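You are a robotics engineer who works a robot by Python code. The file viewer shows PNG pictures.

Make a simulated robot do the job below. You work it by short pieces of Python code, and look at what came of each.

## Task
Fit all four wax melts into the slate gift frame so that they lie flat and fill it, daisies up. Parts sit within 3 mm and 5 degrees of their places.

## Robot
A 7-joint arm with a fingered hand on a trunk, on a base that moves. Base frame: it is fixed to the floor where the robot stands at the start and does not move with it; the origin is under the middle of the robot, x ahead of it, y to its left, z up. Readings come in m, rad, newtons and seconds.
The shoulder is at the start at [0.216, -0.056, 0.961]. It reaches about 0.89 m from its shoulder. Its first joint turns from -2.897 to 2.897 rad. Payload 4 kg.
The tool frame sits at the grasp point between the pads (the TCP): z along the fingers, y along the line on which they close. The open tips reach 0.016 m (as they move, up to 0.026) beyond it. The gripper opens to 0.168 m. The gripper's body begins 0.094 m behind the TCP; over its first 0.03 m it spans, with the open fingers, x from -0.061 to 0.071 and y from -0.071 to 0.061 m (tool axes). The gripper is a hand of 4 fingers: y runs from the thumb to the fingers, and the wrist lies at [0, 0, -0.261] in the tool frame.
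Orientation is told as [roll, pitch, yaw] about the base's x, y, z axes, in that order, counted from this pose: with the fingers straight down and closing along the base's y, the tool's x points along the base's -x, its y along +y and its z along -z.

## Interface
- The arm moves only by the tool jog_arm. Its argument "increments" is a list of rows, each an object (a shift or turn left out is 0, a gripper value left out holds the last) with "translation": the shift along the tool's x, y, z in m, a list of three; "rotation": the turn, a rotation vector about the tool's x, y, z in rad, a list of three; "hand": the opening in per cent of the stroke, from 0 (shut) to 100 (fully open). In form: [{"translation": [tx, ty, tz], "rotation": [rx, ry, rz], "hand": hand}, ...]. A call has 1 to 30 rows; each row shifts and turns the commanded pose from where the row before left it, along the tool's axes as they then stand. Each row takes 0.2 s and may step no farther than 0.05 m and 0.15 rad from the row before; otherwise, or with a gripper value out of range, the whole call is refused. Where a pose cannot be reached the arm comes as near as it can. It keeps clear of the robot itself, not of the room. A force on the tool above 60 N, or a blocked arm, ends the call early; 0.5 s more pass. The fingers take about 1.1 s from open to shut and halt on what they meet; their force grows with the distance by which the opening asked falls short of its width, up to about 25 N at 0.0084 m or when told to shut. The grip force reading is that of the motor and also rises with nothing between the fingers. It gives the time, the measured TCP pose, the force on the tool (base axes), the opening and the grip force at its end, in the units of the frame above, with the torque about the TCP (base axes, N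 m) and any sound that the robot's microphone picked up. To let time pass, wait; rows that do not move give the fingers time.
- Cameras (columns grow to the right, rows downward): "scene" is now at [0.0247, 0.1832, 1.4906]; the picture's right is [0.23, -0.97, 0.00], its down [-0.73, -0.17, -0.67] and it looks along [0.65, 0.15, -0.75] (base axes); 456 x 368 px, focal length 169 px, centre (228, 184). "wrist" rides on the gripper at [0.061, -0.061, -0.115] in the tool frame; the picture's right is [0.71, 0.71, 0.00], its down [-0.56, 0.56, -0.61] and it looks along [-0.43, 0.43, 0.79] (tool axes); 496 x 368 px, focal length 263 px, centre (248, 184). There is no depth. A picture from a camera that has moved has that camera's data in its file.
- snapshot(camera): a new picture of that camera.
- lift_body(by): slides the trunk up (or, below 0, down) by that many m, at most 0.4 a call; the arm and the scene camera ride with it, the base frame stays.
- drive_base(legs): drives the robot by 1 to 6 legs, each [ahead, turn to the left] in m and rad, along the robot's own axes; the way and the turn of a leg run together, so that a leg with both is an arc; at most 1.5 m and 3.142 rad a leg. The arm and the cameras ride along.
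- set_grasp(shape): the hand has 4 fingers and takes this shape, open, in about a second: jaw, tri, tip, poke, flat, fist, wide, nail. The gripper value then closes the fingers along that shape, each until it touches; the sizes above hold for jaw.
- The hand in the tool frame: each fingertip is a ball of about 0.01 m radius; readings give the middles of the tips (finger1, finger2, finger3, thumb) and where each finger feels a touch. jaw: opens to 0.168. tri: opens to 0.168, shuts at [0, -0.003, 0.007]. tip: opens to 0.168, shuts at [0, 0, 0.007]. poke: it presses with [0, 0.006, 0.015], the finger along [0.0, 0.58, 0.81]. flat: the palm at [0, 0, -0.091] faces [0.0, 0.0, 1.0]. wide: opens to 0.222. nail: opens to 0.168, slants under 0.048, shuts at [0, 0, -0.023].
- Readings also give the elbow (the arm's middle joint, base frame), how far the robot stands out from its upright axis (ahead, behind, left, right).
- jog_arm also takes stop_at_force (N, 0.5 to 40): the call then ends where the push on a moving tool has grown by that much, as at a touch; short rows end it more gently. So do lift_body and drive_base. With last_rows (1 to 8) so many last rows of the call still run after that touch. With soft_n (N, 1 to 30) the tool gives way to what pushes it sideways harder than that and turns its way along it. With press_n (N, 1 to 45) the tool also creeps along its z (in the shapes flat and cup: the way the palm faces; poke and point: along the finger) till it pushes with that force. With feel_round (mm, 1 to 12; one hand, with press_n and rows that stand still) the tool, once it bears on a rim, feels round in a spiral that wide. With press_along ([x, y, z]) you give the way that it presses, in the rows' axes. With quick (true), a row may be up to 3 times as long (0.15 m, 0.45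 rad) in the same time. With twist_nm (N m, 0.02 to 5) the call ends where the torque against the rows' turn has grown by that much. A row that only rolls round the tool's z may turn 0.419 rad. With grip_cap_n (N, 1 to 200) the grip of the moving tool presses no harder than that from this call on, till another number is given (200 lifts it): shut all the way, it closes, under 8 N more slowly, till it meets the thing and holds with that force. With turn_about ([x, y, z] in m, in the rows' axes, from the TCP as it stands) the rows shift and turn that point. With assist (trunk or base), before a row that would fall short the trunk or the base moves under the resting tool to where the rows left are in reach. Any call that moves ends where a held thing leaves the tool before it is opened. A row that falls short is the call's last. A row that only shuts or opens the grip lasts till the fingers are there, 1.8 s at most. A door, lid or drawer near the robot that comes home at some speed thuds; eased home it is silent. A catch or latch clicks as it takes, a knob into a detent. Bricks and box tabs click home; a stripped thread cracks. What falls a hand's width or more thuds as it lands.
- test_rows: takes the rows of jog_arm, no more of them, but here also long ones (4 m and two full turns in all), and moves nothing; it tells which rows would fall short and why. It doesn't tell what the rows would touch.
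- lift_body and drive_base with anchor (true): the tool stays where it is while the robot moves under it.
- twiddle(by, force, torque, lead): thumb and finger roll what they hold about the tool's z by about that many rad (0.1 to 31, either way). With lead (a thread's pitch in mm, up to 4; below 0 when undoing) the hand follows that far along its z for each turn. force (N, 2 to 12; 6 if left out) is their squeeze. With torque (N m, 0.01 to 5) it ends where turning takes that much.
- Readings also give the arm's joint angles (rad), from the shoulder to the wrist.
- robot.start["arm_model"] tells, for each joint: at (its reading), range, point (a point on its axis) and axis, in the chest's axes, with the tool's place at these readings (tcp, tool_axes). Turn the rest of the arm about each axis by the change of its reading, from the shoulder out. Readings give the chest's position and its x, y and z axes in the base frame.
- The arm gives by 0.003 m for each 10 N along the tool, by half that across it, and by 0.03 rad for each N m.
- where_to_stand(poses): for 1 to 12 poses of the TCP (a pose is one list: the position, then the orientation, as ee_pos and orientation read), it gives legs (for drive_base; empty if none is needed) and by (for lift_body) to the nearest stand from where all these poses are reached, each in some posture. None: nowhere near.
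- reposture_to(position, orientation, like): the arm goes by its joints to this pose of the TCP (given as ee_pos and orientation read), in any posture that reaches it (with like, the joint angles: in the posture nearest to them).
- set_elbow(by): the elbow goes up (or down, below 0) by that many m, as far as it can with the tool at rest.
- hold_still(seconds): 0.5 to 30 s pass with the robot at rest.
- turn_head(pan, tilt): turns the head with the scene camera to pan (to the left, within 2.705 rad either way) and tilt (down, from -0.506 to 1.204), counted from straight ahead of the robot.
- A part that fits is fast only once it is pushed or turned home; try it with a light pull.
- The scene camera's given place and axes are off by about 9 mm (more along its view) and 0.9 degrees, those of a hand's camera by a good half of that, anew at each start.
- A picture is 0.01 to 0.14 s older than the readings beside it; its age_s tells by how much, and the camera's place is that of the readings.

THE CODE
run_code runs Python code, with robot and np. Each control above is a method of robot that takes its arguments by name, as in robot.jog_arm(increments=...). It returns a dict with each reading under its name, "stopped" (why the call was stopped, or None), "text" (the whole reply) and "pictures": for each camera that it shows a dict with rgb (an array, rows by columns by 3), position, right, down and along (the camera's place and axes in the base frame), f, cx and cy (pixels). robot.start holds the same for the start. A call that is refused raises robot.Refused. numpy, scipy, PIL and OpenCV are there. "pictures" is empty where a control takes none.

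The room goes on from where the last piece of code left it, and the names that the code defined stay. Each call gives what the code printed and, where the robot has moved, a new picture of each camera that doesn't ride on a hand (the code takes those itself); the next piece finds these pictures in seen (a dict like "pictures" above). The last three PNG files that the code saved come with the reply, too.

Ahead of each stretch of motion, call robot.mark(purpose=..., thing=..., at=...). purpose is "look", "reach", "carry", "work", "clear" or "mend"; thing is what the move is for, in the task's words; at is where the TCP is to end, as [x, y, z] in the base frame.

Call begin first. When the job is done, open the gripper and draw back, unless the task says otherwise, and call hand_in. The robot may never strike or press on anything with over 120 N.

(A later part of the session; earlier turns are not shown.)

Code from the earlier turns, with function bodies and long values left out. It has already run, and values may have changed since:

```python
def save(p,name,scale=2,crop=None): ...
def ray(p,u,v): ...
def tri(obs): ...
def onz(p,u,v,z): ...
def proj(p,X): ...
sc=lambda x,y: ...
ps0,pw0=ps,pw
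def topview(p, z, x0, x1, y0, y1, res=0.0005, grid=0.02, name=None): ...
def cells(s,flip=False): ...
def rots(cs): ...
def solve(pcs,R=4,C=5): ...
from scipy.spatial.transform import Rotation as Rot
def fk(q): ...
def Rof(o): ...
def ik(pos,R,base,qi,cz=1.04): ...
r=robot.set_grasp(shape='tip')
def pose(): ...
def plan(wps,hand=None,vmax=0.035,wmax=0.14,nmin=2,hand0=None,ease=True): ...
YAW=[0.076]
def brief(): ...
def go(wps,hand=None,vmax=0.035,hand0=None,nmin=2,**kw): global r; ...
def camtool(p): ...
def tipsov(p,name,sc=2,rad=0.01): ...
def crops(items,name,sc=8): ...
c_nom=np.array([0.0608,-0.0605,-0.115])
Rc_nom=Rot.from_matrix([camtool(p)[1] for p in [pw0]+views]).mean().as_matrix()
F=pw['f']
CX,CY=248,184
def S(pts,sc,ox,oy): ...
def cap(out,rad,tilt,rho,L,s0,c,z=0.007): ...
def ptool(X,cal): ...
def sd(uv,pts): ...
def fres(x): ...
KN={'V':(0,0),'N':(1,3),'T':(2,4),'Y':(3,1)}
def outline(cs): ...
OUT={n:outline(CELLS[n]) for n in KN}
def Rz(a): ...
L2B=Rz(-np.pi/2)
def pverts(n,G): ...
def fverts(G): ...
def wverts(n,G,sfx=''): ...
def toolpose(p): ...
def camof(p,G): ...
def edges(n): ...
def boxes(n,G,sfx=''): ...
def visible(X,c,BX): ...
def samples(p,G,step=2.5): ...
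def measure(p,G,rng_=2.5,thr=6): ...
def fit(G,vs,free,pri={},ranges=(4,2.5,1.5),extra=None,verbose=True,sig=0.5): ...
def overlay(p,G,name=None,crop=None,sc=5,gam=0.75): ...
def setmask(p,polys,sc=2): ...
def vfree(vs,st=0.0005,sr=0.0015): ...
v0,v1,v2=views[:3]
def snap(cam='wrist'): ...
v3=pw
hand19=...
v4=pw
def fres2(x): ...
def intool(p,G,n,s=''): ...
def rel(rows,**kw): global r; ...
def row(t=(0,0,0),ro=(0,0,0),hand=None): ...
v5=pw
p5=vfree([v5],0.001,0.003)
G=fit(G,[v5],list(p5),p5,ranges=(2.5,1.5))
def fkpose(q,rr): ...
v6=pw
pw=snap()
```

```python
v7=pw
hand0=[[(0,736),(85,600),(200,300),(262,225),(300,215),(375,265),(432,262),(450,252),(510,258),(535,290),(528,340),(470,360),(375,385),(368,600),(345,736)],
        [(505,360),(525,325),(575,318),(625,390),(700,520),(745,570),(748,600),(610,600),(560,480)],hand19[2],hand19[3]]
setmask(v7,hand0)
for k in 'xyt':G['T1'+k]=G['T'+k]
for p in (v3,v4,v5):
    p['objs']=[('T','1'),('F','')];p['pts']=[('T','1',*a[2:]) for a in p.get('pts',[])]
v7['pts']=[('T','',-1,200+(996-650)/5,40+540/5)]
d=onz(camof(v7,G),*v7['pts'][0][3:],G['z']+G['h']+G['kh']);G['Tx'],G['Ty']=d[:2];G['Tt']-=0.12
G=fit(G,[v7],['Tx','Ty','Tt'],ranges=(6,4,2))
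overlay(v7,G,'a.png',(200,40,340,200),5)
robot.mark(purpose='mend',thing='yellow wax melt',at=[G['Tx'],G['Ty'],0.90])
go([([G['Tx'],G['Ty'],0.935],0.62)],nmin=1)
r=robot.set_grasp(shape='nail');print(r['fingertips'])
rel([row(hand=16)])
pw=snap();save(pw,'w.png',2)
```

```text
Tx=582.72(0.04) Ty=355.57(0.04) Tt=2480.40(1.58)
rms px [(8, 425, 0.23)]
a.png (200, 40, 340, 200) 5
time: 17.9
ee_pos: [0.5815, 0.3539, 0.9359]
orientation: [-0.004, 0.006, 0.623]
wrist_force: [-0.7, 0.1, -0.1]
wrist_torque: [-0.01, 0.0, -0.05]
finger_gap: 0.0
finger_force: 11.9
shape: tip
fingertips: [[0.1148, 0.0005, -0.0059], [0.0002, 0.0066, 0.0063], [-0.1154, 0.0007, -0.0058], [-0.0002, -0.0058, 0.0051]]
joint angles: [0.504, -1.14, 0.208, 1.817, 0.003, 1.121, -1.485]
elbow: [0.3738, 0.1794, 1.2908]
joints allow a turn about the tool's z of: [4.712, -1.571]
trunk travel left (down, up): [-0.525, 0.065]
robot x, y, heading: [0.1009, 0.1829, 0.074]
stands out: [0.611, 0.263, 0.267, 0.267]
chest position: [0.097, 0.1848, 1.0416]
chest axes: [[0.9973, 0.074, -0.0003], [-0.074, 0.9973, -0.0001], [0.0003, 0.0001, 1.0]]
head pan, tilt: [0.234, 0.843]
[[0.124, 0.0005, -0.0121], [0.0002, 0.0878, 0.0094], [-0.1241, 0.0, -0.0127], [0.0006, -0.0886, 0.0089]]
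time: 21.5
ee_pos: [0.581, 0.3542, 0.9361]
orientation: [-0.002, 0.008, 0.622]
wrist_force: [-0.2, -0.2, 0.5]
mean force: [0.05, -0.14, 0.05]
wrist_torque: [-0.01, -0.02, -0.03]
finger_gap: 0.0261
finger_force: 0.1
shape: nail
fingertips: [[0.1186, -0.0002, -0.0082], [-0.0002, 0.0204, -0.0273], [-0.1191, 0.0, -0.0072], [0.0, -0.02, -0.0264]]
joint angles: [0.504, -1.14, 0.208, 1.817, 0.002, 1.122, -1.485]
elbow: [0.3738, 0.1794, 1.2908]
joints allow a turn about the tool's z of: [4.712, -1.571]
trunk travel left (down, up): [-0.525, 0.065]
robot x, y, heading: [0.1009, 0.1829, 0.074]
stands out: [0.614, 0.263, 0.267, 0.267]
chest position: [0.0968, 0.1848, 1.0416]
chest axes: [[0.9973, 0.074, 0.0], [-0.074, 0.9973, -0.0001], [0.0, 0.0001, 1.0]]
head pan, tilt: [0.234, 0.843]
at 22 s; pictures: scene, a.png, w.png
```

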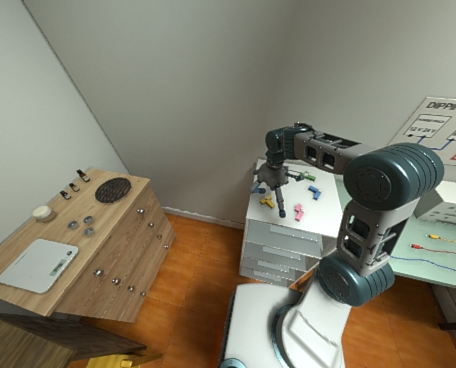

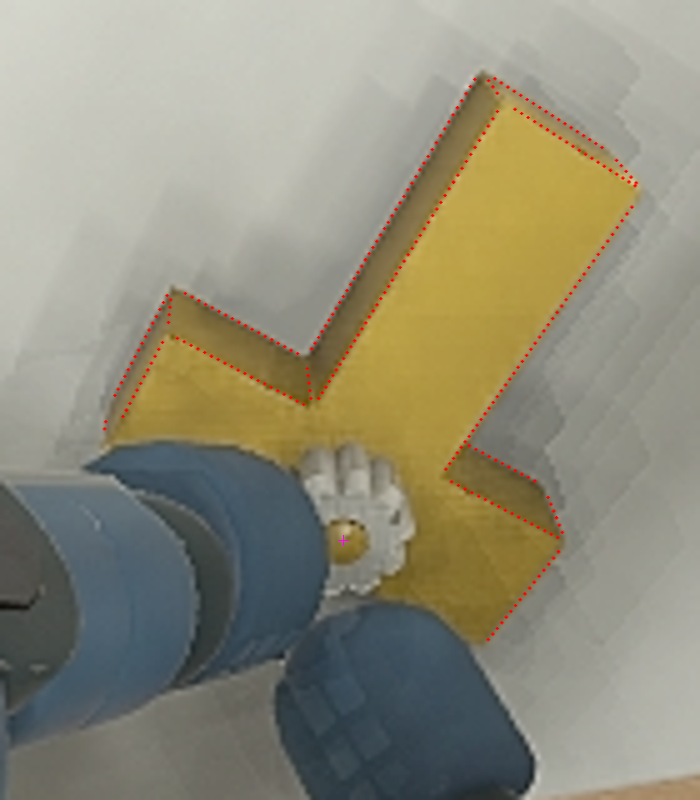

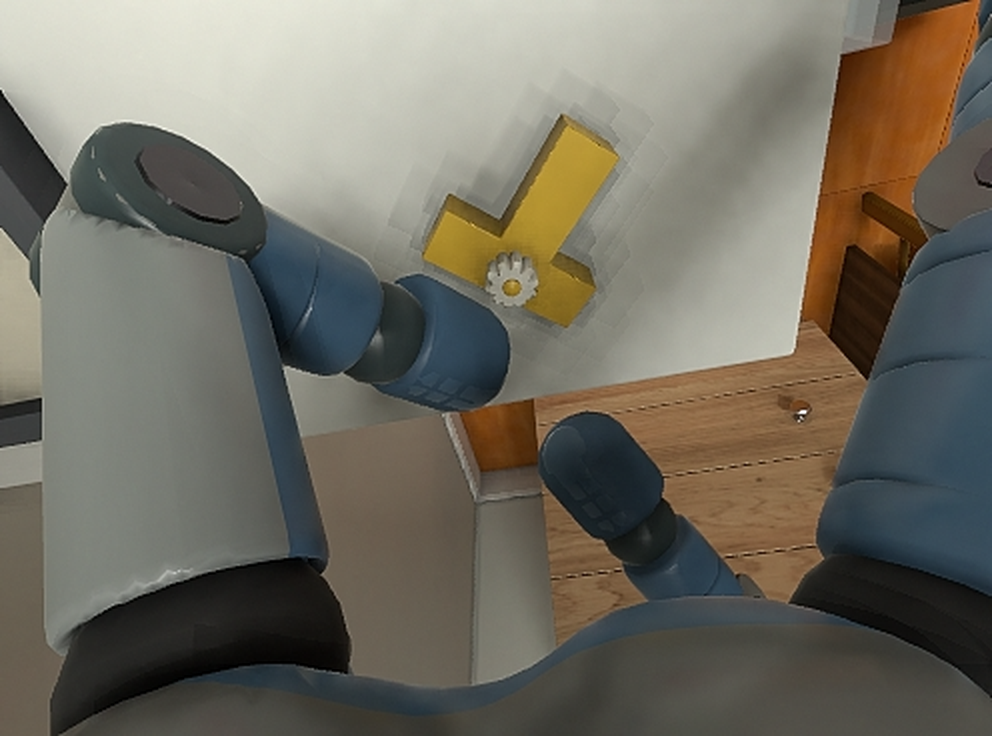

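```python
v8=pw;v8['objs']=[('T',''),('F','')]
crops([(v8,(180,125,345,290))],'a.png',6)
ps=snap('scene');crops([(ps,(235,150,315,230))],'b.png',12)
c=camof(v8,G);print(intool(v8,G,'T'))
for t in r['fingertips']:print(c['e']+c['R']@t)
print('FL corner',onz(c,796/2,352/2,G['z']),'front',onz(c,842/2,55/2,G['z']),'left',onz(c,305/2,436/2,G['z']))
```

```text
[-0.0028  0.0002  0.0438]
[0.4845 0.2848 0.9455]
[0.5692 0.3708 0.9637]
[0.6776 0.4234 0.9427]
[0.5926 0.3379 0.9628]
FL corner [0.4742 0.4163 0.8774] front [0.4807 0.3099 0.8774] left [0.6876 0.4291 0.8774]
at 22 s; pictures: a.png, b.png
```

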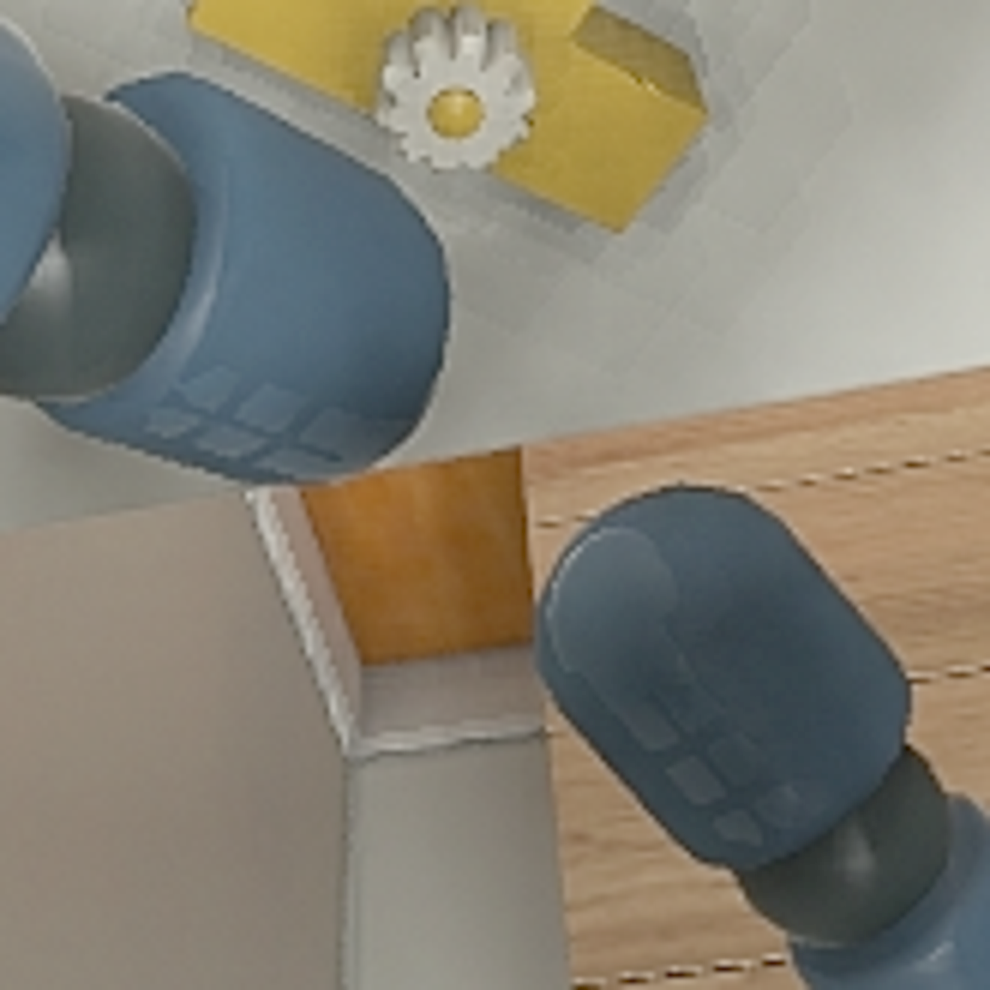

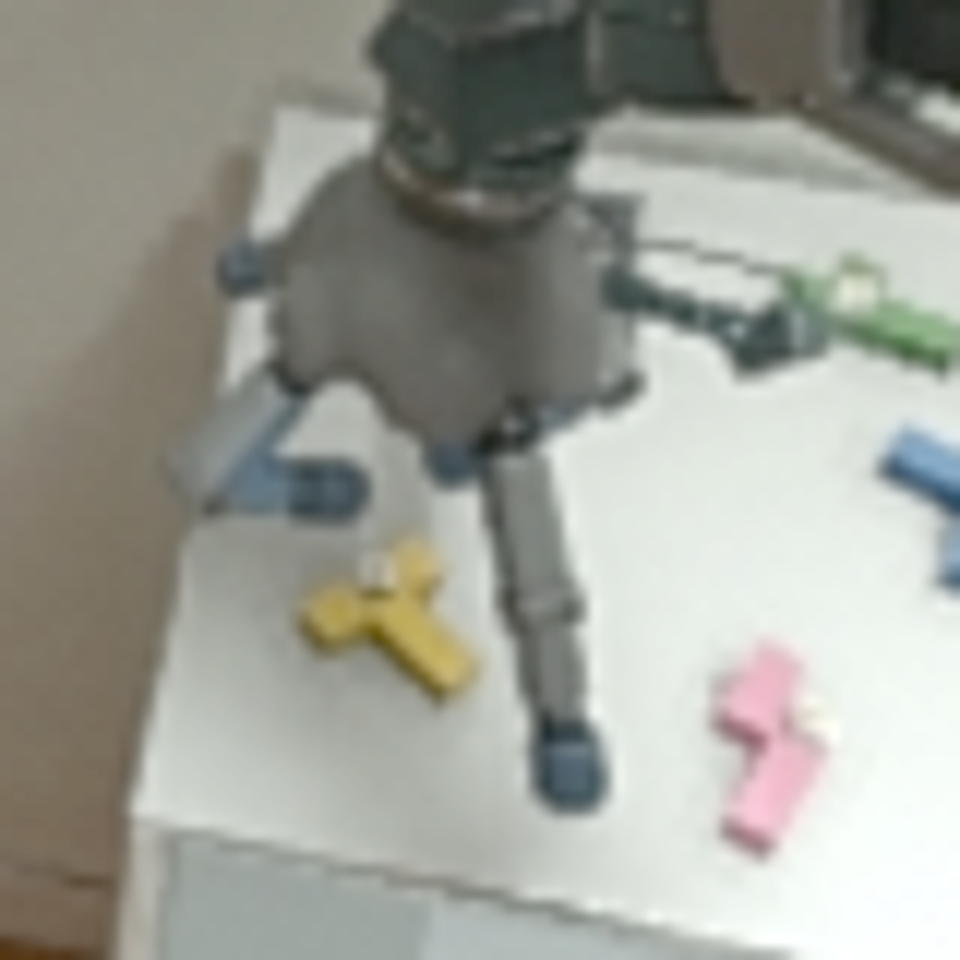

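```python
robot.mark(purpose='reach',thing='yellow wax melt',at=[G['Tx'],G['Ty'],0.879])
c=camof(v8,G);Rt=Rof([0,0,0.62]);tilt=Rot.from_matrix(c['R'].T@Rt).as_rotvec()
d=np.array([G['Tx'],G['Ty'],0.905])-c['e']
rel([row(c['R'].T@d*0.6,tilt),row(Rt.T@d*0.4),row((0,0,0.008)),row((0,0,0.006))])
pw=snap();pw['objs']=[('T',''),('F','')]
nailmask=[[(0,736),(42,560),(28,270),(65,185),(80,135),(130,118),(215,145),(268,205),(340,245),(385,280),(415,270),(480,298),(514,340),(505,395),(465,414),(380,392),(285,372),(330,555),(350,660),(345,736)],
 [(536,460),(555,420),(600,408),(668,480),(680,515),(765,595),(640,600),(600,542)],[(992,0),(975,0),(950,130),(912,180),(920,235),(870,350),(815,520),(820,560),(790,600),(992,690)],hand19[3]]
setmask(v8,nailmask);setmask(pw,nailmask)
overlay(pw,G,'a.png',(180,60,360,270),5);
v9=pw;p5=vfree([v9],0.001,0.003);G=fit(G,[v9],list(p5),p5,ranges=(3,1.5));print(intool(v9,G,'T'))
```

```text
time: 22.7
ee_pos: [0.5826, 0.3571, 0.89]
orientation: [0.002, -0.008, 0.616]
wrist_force: [-0.1, 0.3, 0.5]
wrist_torque: [-0.02, 0.01, -0.02]
finger_gap: 0.0266
finger_force: 0.0
shape: nail
fingertips: [[0.1252, 0.0007, -0.0127], [0.0001, 0.023, -0.0227], [-0.1236, -0.0002, -0.0128], [-0.0002, -0.0229, -0.0228]]
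joint angles: [0.515, -1.15, 0.283, 1.888, -0.003, 0.96, -1.475]
elbow: [0.3879, 0.1896, 1.2822]
joints allow a turn about the tool's z of: [4.538, -1.571]
trunk travel left (down, up): [-0.525, 0.065]
robot x, y, heading: [0.1009, 0.1829, 0.074]
stands out: [0.622, 0.263, 0.267, 0.267]
chest position: [0.0969, 0.1848, 1.0416]
chest axes: [[0.9973, 0.074, -0.0001], [-0.074, 0.9973, -0.0001], [0.0001, 0.0001, 1.0]]
head pan, tilt: [0.234, 0.843]
a.png (180, 60, 360, 270) 5

rms px [(10, 250, 0.22)]
[ 0.0019 -0.0014 -0.0035]
at 23 s; pictures: scene, a.png
```

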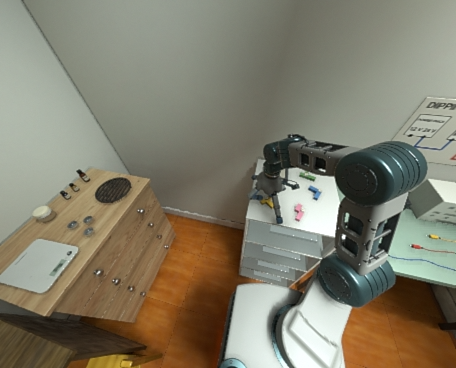

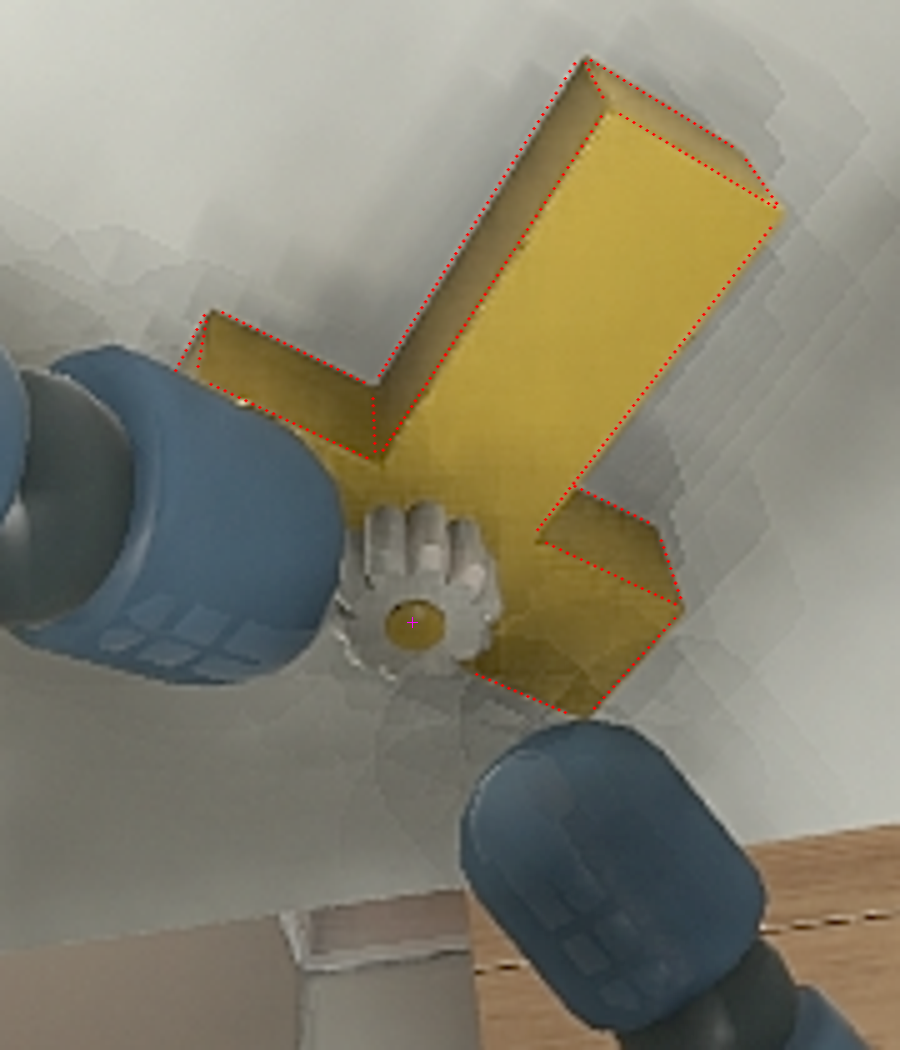

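```python
rel([row((0.0016,-0.0012,0.002))]+[row((0,0,0.0015))]*7,stop_at_force=2.5)
pw=snap();pw['objs']=[('T',''),('F','')];setmask(pw,nailmask)
v10=pw;p5=vfree([v10],0.001,0.003);G=fit(G,[v10],list(p5),p5,ranges=(3,1.5));print(intool(v10,G,'T'))
overlay(pw,G,'a.png',(180,60,360,270),5);
```

```text
time: 24.6
ee_pos: [0.581, 0.3555, 0.8821]
orientation: [0.002, -0.008, 0.616]
wrist_force: [0.7, -2.1, 1.0]
wrist_torque: [0.03, -0.01, 0.03]
finger_gap: 0.0266
finger_force: 0.1
shape: nail
fingertips: [[0.1252, 0.0007, -0.0127], [0.0001, 0.023, -0.0227], [-0.1236, -0.0002, -0.0128], [-0.0002, -0.0229, -0.0228]]
touch: [-, [0.0058, 0.0174, -0.0129], -, [0.0039, -0.0182, -0.0131]]
joint angles: [0.522, -1.155, 0.288, 1.909, -0.002, 0.935, -1.477]
elbow: [0.389, 0.193, 1.2823]
joints allow a turn about the tool's z of: [4.712, -1.571]
trunk travel left (down, up): [-0.525, 0.065]
robot x, y, heading: [0.101, 0.1829, 0.074]
stands out: [0.62, 0.263, 0.267, 0.267]
chest position: [0.0967, 0.1847, 1.0416]
chest axes: [[0.9973, 0.074, 0.0], [-0.074, 0.9973, 0.0], [0.0, 0.0, 1.0]]
head pan, tilt: [0.234, 0.843]
stopped in row 7: the force on the tool changed by as much as was asked; the commanded pose now lies on the row's line, as far along as the tool got

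rms px [(11, 226, 0.21)]
[-0.0013  0.0001 -0.0102]
a.png (180, 60, 360, 270) 5
at 25 s; pictures: scene, a.png
```

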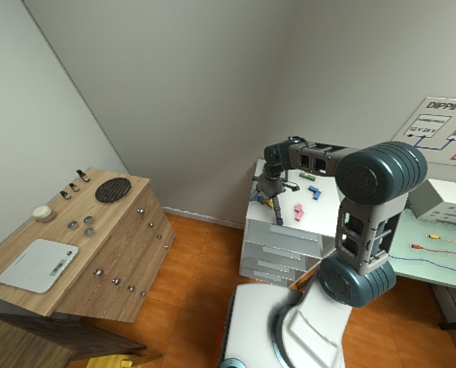

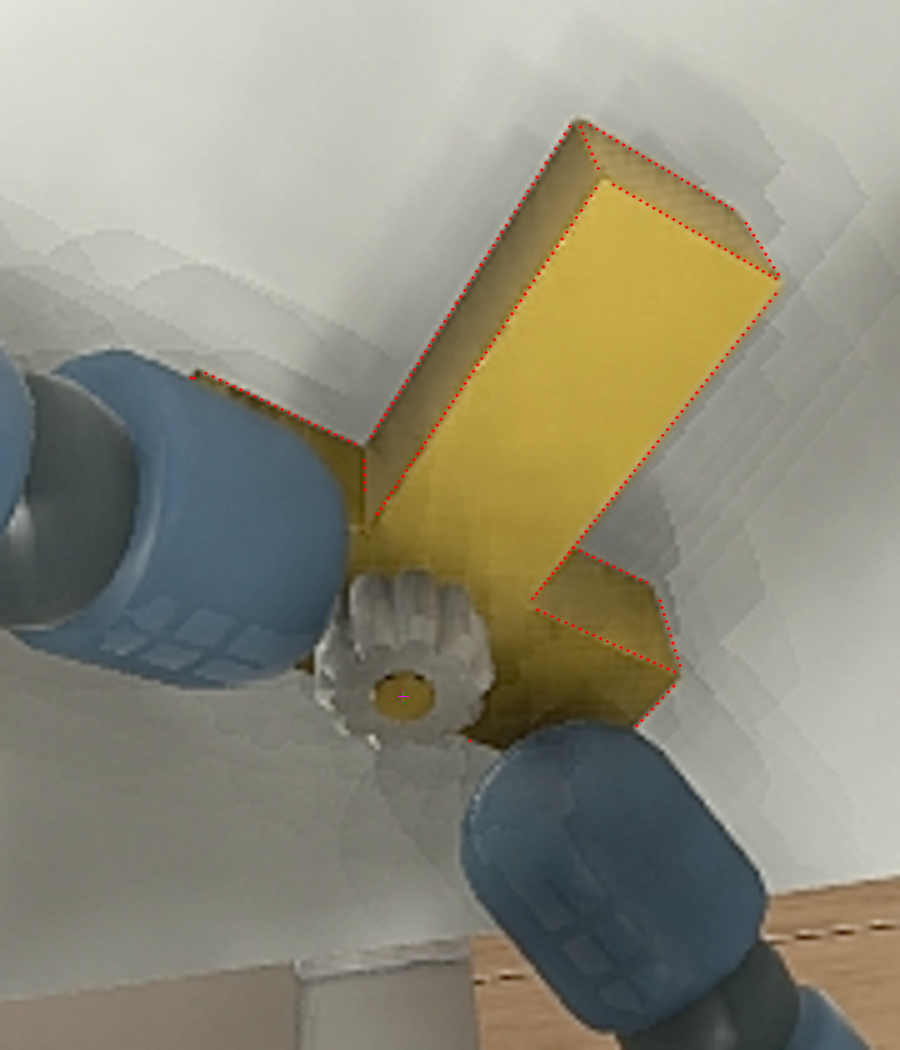

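```python
rel([row(hand=0)],grip_cap_n=8,press_n=3)
pw=snap();pw['objs']=[('T',''),('F','')];setmask(pw,nailmask)
overlay(pw,G,'a.png',(180,60,360,270),5);v11=pw
```

```text
time: 26.6
ee_pos: [0.5808, 0.3557, 0.882]
orientation: [0.002, -0.01, 0.616]
wrist_force: [0.4, -0.2, 4.2]
wrist_torque: [-0.02, 0.03, 0.0]
finger_gap: 0.0128
finger_force: 7.9
shape: nail
fingertips: [[0.1153, 0.0, -0.0061], [0.0001, 0.0146, -0.0239], [-0.1138, -0.0004, -0.0033], [-0.0004, -0.0153, -0.024]]
touch: [[0.1162, -0.0004, 0.0026], [0.0012, 0.0078, -0.0226], [-0.1136, -0.0007, 0.0043], [0.0012, -0.0081, -0.0231]]
joint angles: [0.522, -1.155, 0.288, 1.909, -0.003, 0.934, -1.477]
elbow: [0.389, 0.193, 1.2823]
joints allow a turn about the tool's z of: [4.712, -1.571]
trunk travel left (down, up): [-0.525, 0.065]
robot x, y, heading: [0.1009, 0.1829, 0.074]
stands out: [0.61, 0.263, 0.267, 0.267]
chest position: [0.0965, 0.1847, 1.0417]
chest axes: [[0.9973, 0.074, 0.0002], [-0.074, 0.9973, 0.0], [-0.0002, -0.0001, 1.0]]
head pan, tilt: [0.234, 0.843]
a.png (180, 60, 360, 270) 5
at 27 s; pictures: scene, a.png
```

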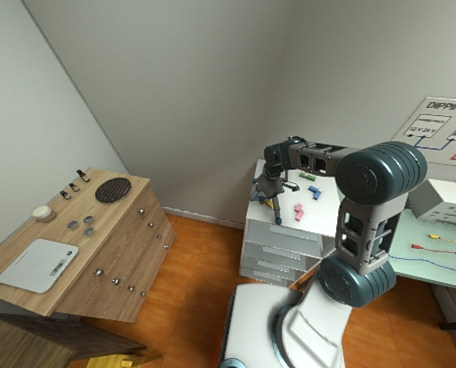

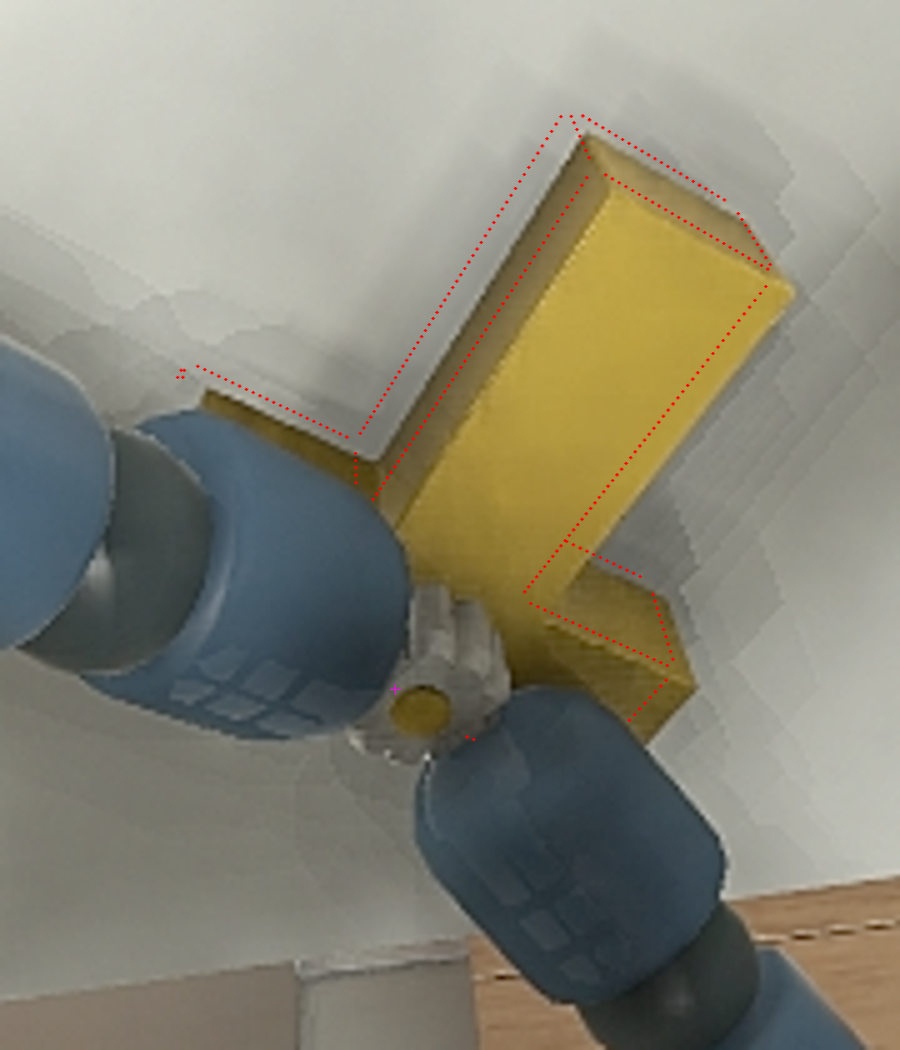

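```python
robot.mark(purpose='carry',thing='yellow wax melt',at=[0.764,0.298,0.89])
rel([row((0,0,-0.004)),row((0,0,-0.008)),row((0,0,-0.008))])
pw=snap();pw['objs']=[('T',''),('F','')];v12=pw
crops([(v11,(200,60,350,240)),(pw,(200,60,350,240))],'a.png',4);save(pw,'w.png',2)
```

```text
time: 27.6
ee_pos: [0.5816, 0.3538, 0.8994]
orientation: [0.002, -0.01, 0.616]
wrist_force: [-1.0, 1.0, -0.3]
wrist_torque: [-0.01, -0.01, 0.0]
finger_gap: 0.0128
finger_force: 8.2
shape: nail
fingertips: [[0.1035, -0.0006, 0.0019], [0.0001, 0.0146, -0.0239], [-0.1057, 0.0002, 0.0022], [-0.0004, -0.0153, -0.024]]
touch: [-, [0.0011, 0.0082, -0.023], -, [0.0004, -0.0079, -0.0234]]
joint angles: [0.517, -1.148, 0.251, 1.892, -0.003, 0.988, -1.478]
elbow: [0.3828, 0.1836, 1.2856]
joints allow a turn about the tool's z of: [4.712, -1.571]
trunk travel left (down, up): [-0.525, 0.065]
robot x, y, heading: [0.1009, 0.1829, 0.074]
stands out: [0.602, 0.263, 0.267, 0.267]
chest position: [0.0969, 0.1848, 1.0416]
chest axes: [[0.9973, 0.074, -0.0001], [-0.074, 0.9973, -0.0001], [0.0001, 0.0001, 1.0]]
head pan, tilt: [0.234, 0.843]
at 28 s; pictures: scene, a.png, w.png
```

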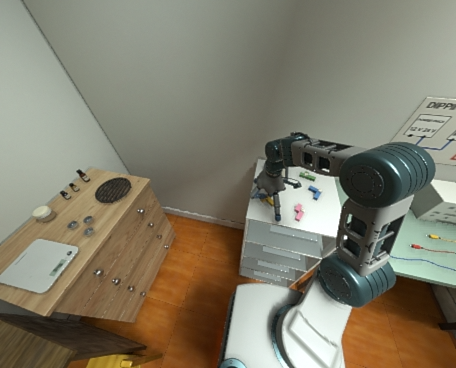

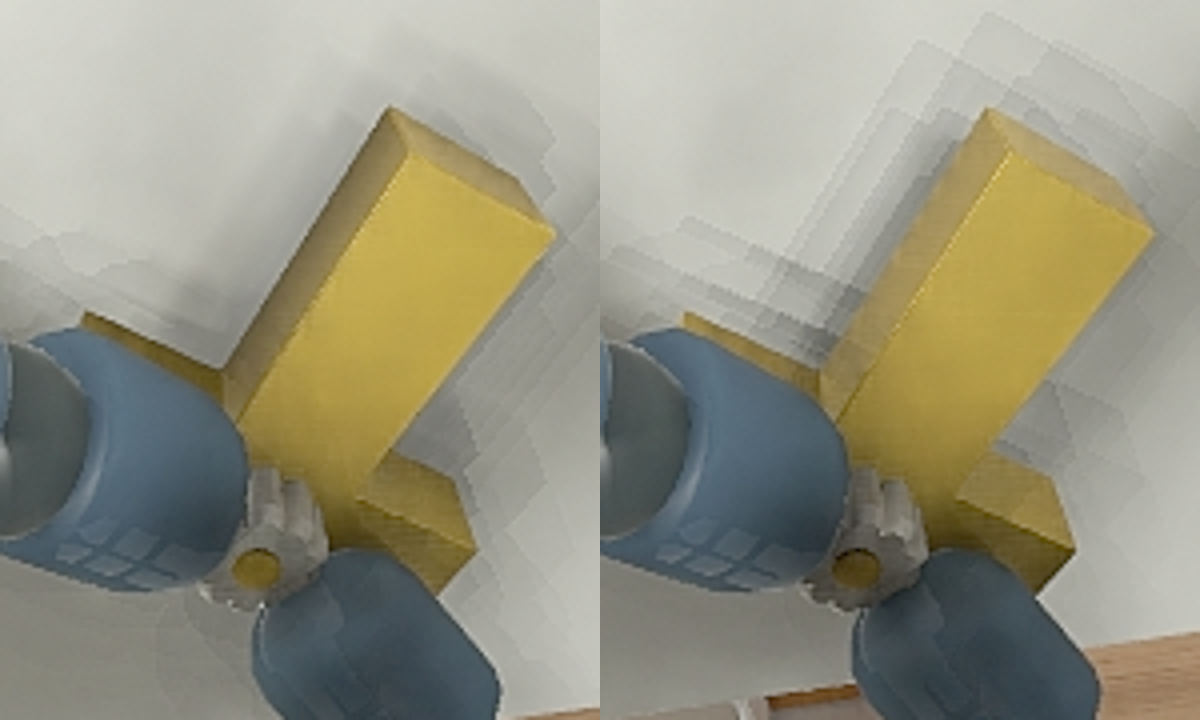

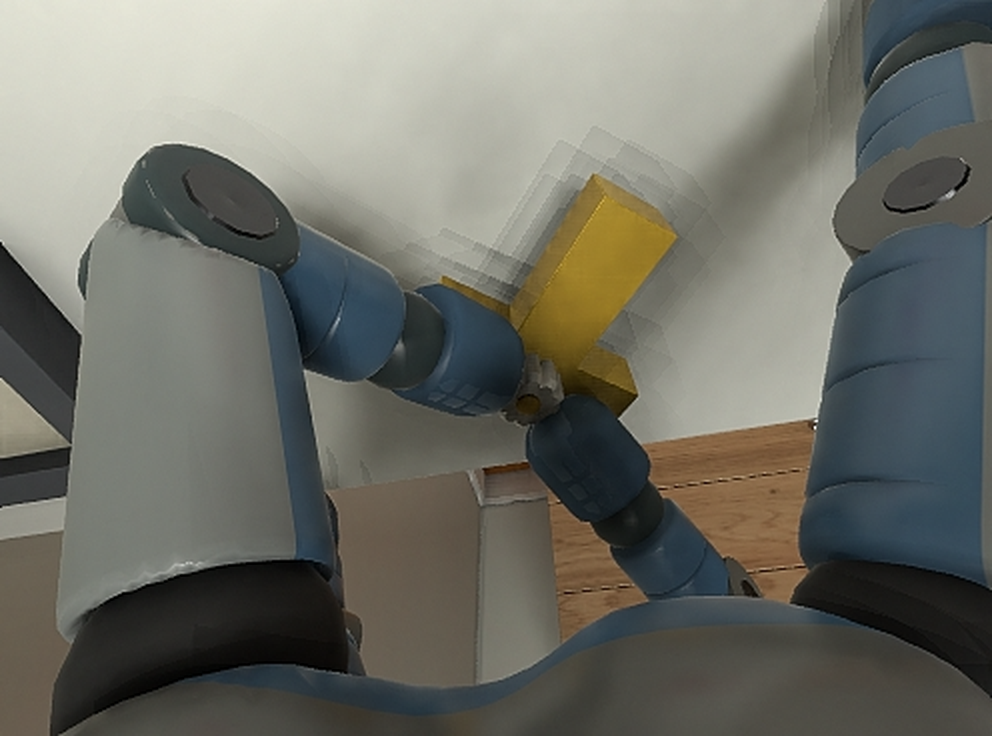

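```python
def tool_plane(u,v,axis,val):
    cl=np.array([G['c%d'%i] for i in range(6)]);Rc=Rc_nom@Rot.from_rotvec(cl[3:]).as_matrix();c=c_nom+Rc_nom@cl[:3]
    d=Rc@[(u-CX)/F,(v-CY)/F,1];return c+d*(val-c[axis])/d[axis]
print('thumb knuckle',tool_plane(230/2,200/2,0,0.014),tool_plane(186/2,183/2,0,0.014),'open26',tool_plane(192/2,182/2,0,0.014))
print('finger2 knuckle',tool_plane(738/2,578/2,0,0.011),tool_plane(748/2,590/2,0,0.011))
print('finger1 knuckle',tool_plane(927/2,183/2,1,-0.011))
heldmask=[[(0,736),(55,610),(78,270),(122,195),(135,155),(175,140),(250,165),(300,220),(400,275),(408,292),(440,282),(505,312),(528,350),(520,400),(490,420),(400,398),(365,383),(305,375),(340,510),(365,640),(345,736)],
 [(524,440),(545,405),(590,392),(652,455),(660,490),(750,565),(765,595),(630,600),(580,522)],[(992,0),(868,0),(855,170),(830,220),(845,265),(798,520),(802,560),(785,600),(992,690)],hand19[3]]
setmask(v12,heldmask)
def held(p,n,G,init=None,ranges=(4,2.5,1.5)):
    """fit the 6-dof pose of the held piece n in view p (as object n+'h%d')"""
    s='h%d'%p['id'];k=n+s;c=camof(p,G);G=dict(G)
    if init is not None:
        X=c['e']+c['R']@init[0];G[k+'x'],G[k+'y']=X[:2];G[k+'z']=X[2]-G['z']-G['h'];G[k+'t']=np.arctan2(c['R'][0,1]*-1,c['R'][1,1])+init[1]
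    p['objs']=[(n,s)]+[o for o in p['objs'] if o[0]!=n]
    return G,[k+a for a in ('x','y','z','t','rx','ry')]
def hyaw(c): return np.arctan2(-c['R'][0,1],c['R'][1,1])
v12['objs']=[];G,fr=held(v12,'T',G,([0,0,-0.0102],2.48-0.616));v12['pts']=[('T','h13',-1,200+(856-600)/4,60+568/4)]
print(v12['id'])
G=fit(G,[v12],fr,{'Th13rx':(0,.03),'Th13ry':(0,.03)},ranges=(4,2.5,1.5));print(intool(v12,G,'T','h13'),G['Th13t']-hyaw(camof(v12,G)))
overlay(v12,G,'a.png')
# other melts, rough
zt=G['z']+G['h']+G['kh']
d=onz(camof(pw0,G),120+536/6,130+235/6,zt);G.update(Nx=d[0],Ny=d[1],Nt=1.22)
d=onz(camof(v0,G),9/2,78/2,zt);G.update(Vx=d[0],Vy=d[1],Vt=-1.97)
d=onz(camof(v1,G),-3/2,178/2,zt);G.update(Yx=d[0],Yy=d[1],Yt=-0.25)
print({k:round(G[k],4) for k in G if k[0] in 'NVY'})
pw0['objs']+=[('N',''),('V','')];v0['objs']+=[('N',''),('V',''),('Y','')];v1['objs']+=[('V',''),('Y','')]
overlay(pw0,G,'b.png',(110,130,260,230),6);overlay(v1,G,'c.png',(0,0,100,140),6);
```

```text
thumb knuckle [ 0.014  -0.068  -0.0523] [ 0.014 -0.072 -0.055] open26 [ 0.014  -0.0718 -0.0541]
finger2 knuckle [ 0.011   0.0603 -0.045 ] [ 0.011   0.0639 -0.0465]
finger1 knuckle [ 0.0732 -0.011  -0.0498]
13
Th13x=580.99(0.07) Th13y=350.62(0.09) Th13z=27.34(0.19) Th13t=2471.22(2.41) Th13rx=-27.46(3.49) Th13ry=-128.83(4.66)
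rms px [(13, 155, 0.28)]
[ 0.0021 -0.0029 -0.0203] 1.853614279995326
a.png (194, 64, 356, 221) 6
{'Nx': np.float64(0.5645), 'Ny': np.float64(0.2024), 'Nt': 1.22, 'Vx': np.float64(0.6956), 'Vy': np.float64(0.1296), 'Vt': -1.97, 'Yx': np.float64(0.7842), 'Yy': np.float64(0.1945), 'Yt': -0.25}
b.png (110, 130, 260, 230) 6
c.png (0, 0, 100, 140) 6
at 28 s; pictures: a.png, b.png, c.png
```

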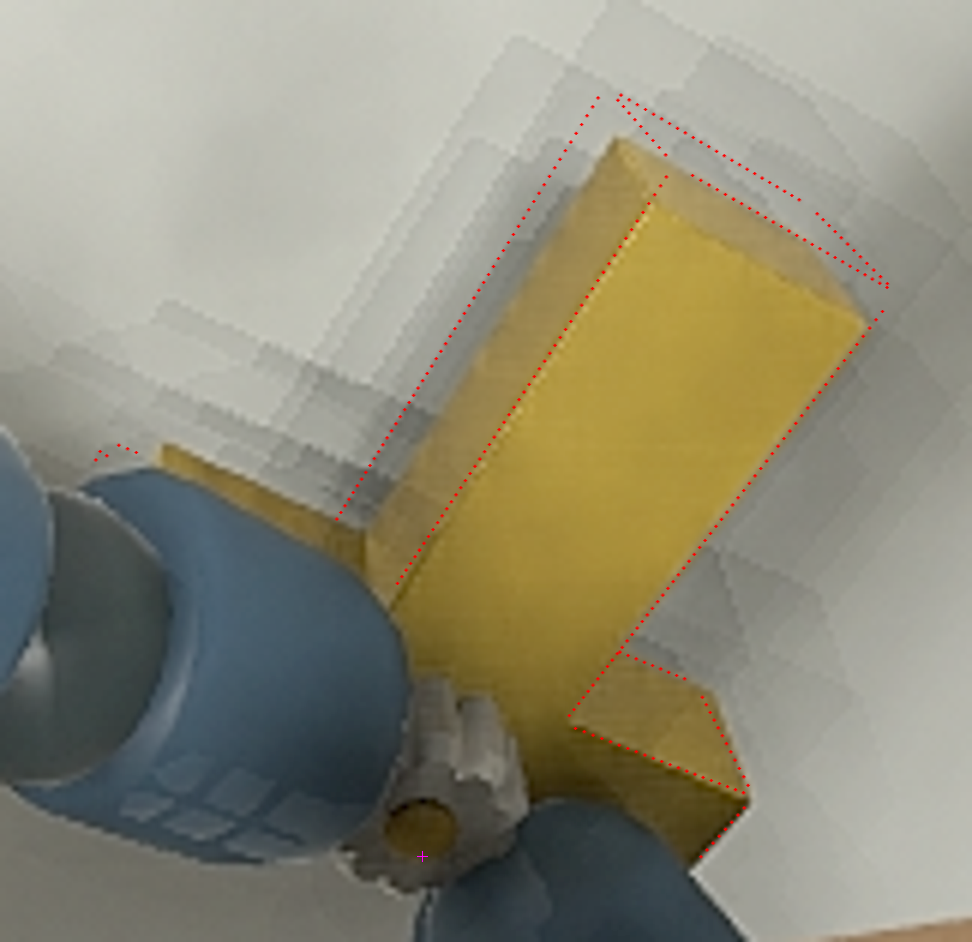

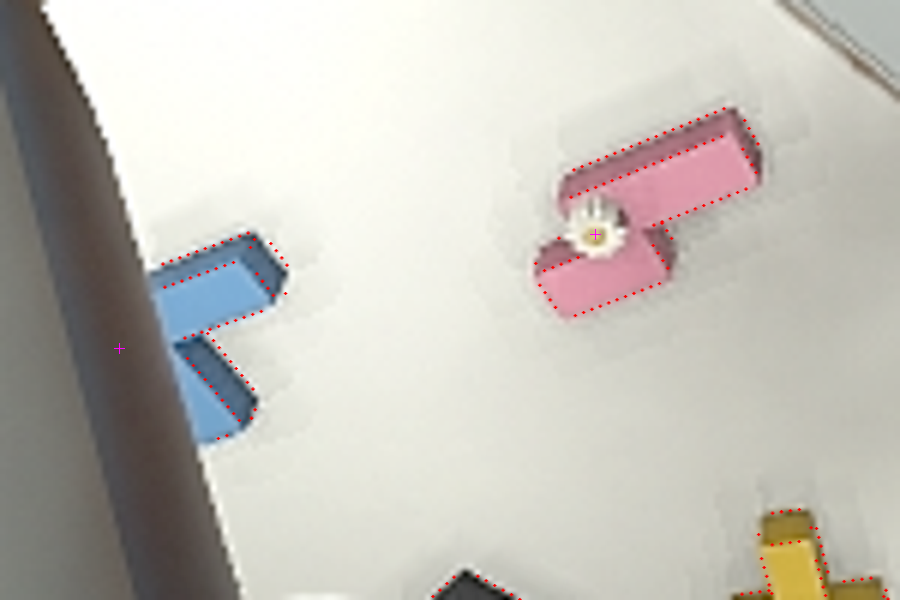

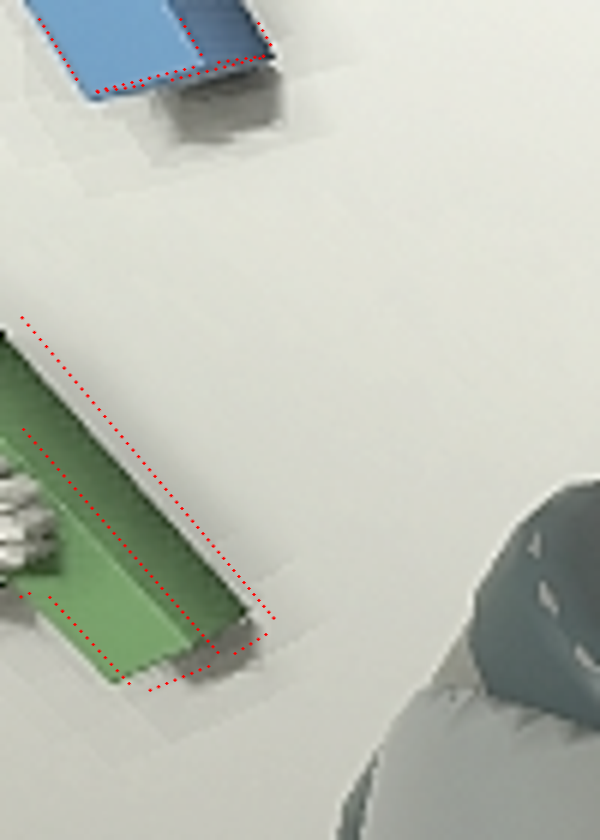

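```python
def P6(o,s,lst,sc,ox,oy): return [(o,s,i,ox+u/sc,oy+v/sc) for i,u,v in lst]
v12['pts']=P6('T','h13',[(-1,420,828),(0,655,202),(7,868,326),(6,570,722),(5,749,796),(8,620,137),(14,621,652),(10,166,444)],6,194,64)
G.update(Th13rx=0,Th13ry=0)
G=fit(G,[v12],fr,{},ranges=(0,));G=fit(G,[v12],fr,{},ranges=(1.5,1.2));print(intool(v12,G,'T','h13'),G['Th13t']-hyaw(camof(v12,G)))
overlay(v12,G,'a.png')
G['Yx']+=0.003;G['Yy']-=0.002
G=fit(G,[pw0,v0,v1],['Nx','Ny','Nt','Vx','Vy','Vt','Yx','Yy','Yt'],{},ranges=(3,2,1.5))
overlay(v1,G,'c.png',(0,0,100,140),6);
for n in 'YV':print(n,wverts(n,G)[:len(OUT[n][0]),:2].round(3).tolist())
```

```text
Th13x=580.43(0.08) Th13y=356.68(0.20) Th13z=18.15(0.29) Th13t=2523.85(4.45) Th13rx=71.83(9.08) Th13ry=68.82(7.91)
rms px [(13, 16, 2.99)]
Th13x=580.99(0.06) Th13y=356.12(0.10) Th13z=18.57(0.15) Th13t=2492.02(2.00) Th13rx=24.28(3.62) Th13ry=-7.86(3.75)
rms px [(13, 188, 0.24)]
[-0.001   0.0016 -0.0115] 1.8744187013217033
a.png (208, 72, 352, 222) 7
Nx=564.98(0.19) Ny=202.43(0.12) Nt=1223.01(5.40) Vx=697.45(0.13) Vy=129.70(0.07) Vt=-1941.51(3.10) Yx=787.20(0.11) Yy=190.84(0.18) Yt=-210.28(6.79)
rms px [(99, 256, 0.13), (0, 244, 0.22), (1, 256, 0.17)]
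c.png (0, 0, 100, 140) 6
Y [[0.784, 0.22], [0.769, 0.147], [0.786, 0.143], [0.794, 0.18], [0.813, 0.176], [0.817, 0.194], [0.798, 0.198], [0.802, 0.216]]
V [[0.723, 0.17], [0.706, 0.177], [0.692, 0.141], [0.657, 0.155], [0.65, 0.138], [0.703, 0.118]]
at 28 s; pictures: a.png, c.png
```

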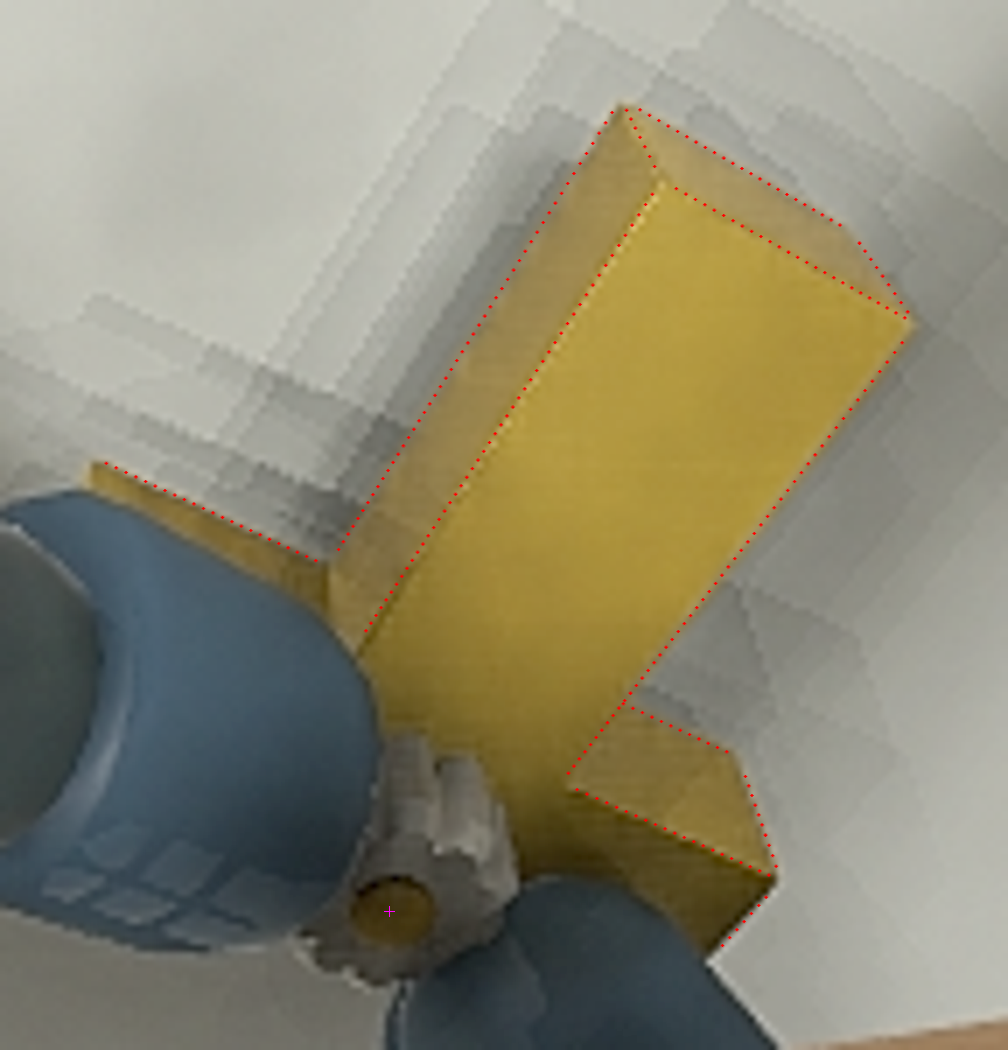

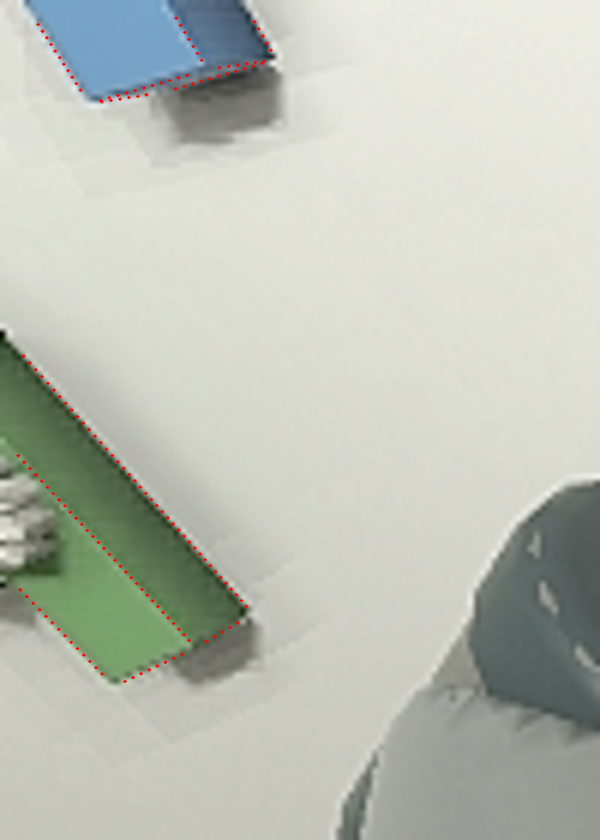

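```python
def slot(n,G,dX=0,dY=0):
    r_,c_=KN[n];l=np.array([(c_-2)*G['a']+dX,(1.5-r_)*G['a']+dY,0])
    return (Rz(G['Ft'])@L2B@l)[:2]+[G['Fx'],G['Fy']]
tg=slot('T',G);print(tg)
YAW[0]=0.616
robot.mark(purpose='carry',thing='yellow wax melt',at=[tg[0],tg[1],0.89])
go([([0.587,0.352,0.925],0.55),([0.66,0.33,0.945],-0.5),([0.745,0.303,0.94],-1.68),([tg[0],tg[1],0.918],-1.81)],grip_cap_n=5)
pw=snap();save(pw,'w.png',2)
```

```text
[0.7637 0.2975]
time: 32.1
ee_pos: [0.7621, 0.3003, 0.9202]
orientation: [-0.001, -0.003, -1.808]
wrist_force: [0.0, -0.4, -0.4]
wrist_torque: [0.01, -0.04, -0.01]
finger_gap: 0.0122
finger_force: 4.8
shape: nail
fingertips: [[0.1023, 0.0009, 0.0036], [-0.0006, 0.016, -0.0245], [-0.1007, -0.0003, 0.0033], [-0.0004, -0.0153, -0.024]]
touch: [-, [0.0006, 0.0088, -0.0218], -, [0.0015, -0.0072, -0.0235]]
joint angles: [0.237, -0.468, 0.614, 1.269, 0.005, 1.262, 0.539]
elbow: [0.4927, 0.2181, 1.2344]
joints allow a turn about the tool's z of: [2.618, -4.712]
trunk travel left (down, up): [-0.525, 0.065]
robot x, y, heading: [0.1009, 0.1829, 0.074]
stands out: [0.758, 0.263, 0.267, 0.267]
chest position: [0.0964, 0.1837, 1.0404]
chest axes: [[0.9973, 0.074, 0.0002], [-0.074, 0.9973, 0.0], [-0.0002, -0.0001, 1.0]]
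head pan, tilt: [0.234, 0.843]
at 32 s; pictures: scene, w.png
```

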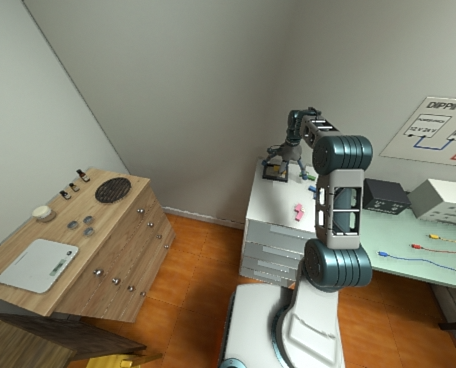

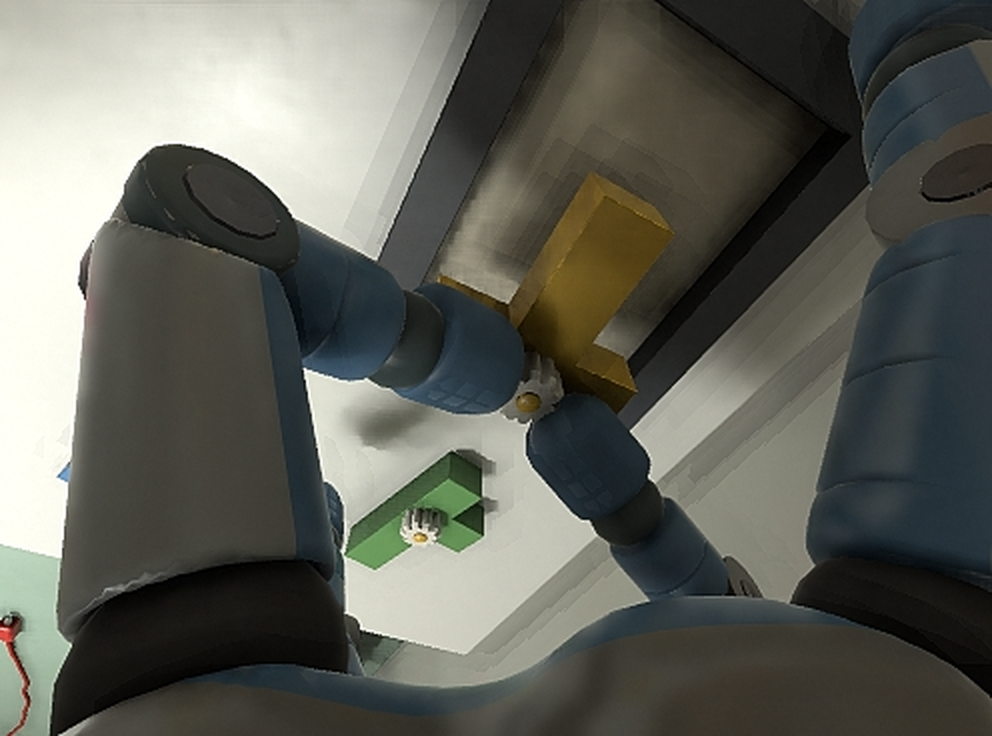

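```python
v13=pw
heldmask2=[heldmask[0],heldmask[1],[(992,0),(862,0),(846,60),(860,130),(865,220),(878,250),(805,520),(808,560),(785,600),(992,690)],hand19[3]]
setmask(v13,heldmask2)
v13['objs']=[('F',''),('Y','')]
G,fr=held(v13,'T',G,([-0.001,0.001,-0.0105],1.870));s13='h%d'%v13['id']
overlay(v13,G,'a.png',(160,0,460,300),4,gam=0.5);
```

```text
a.png (160, 0, 460, 300) 4
at 32 s; pictures: a.png
```

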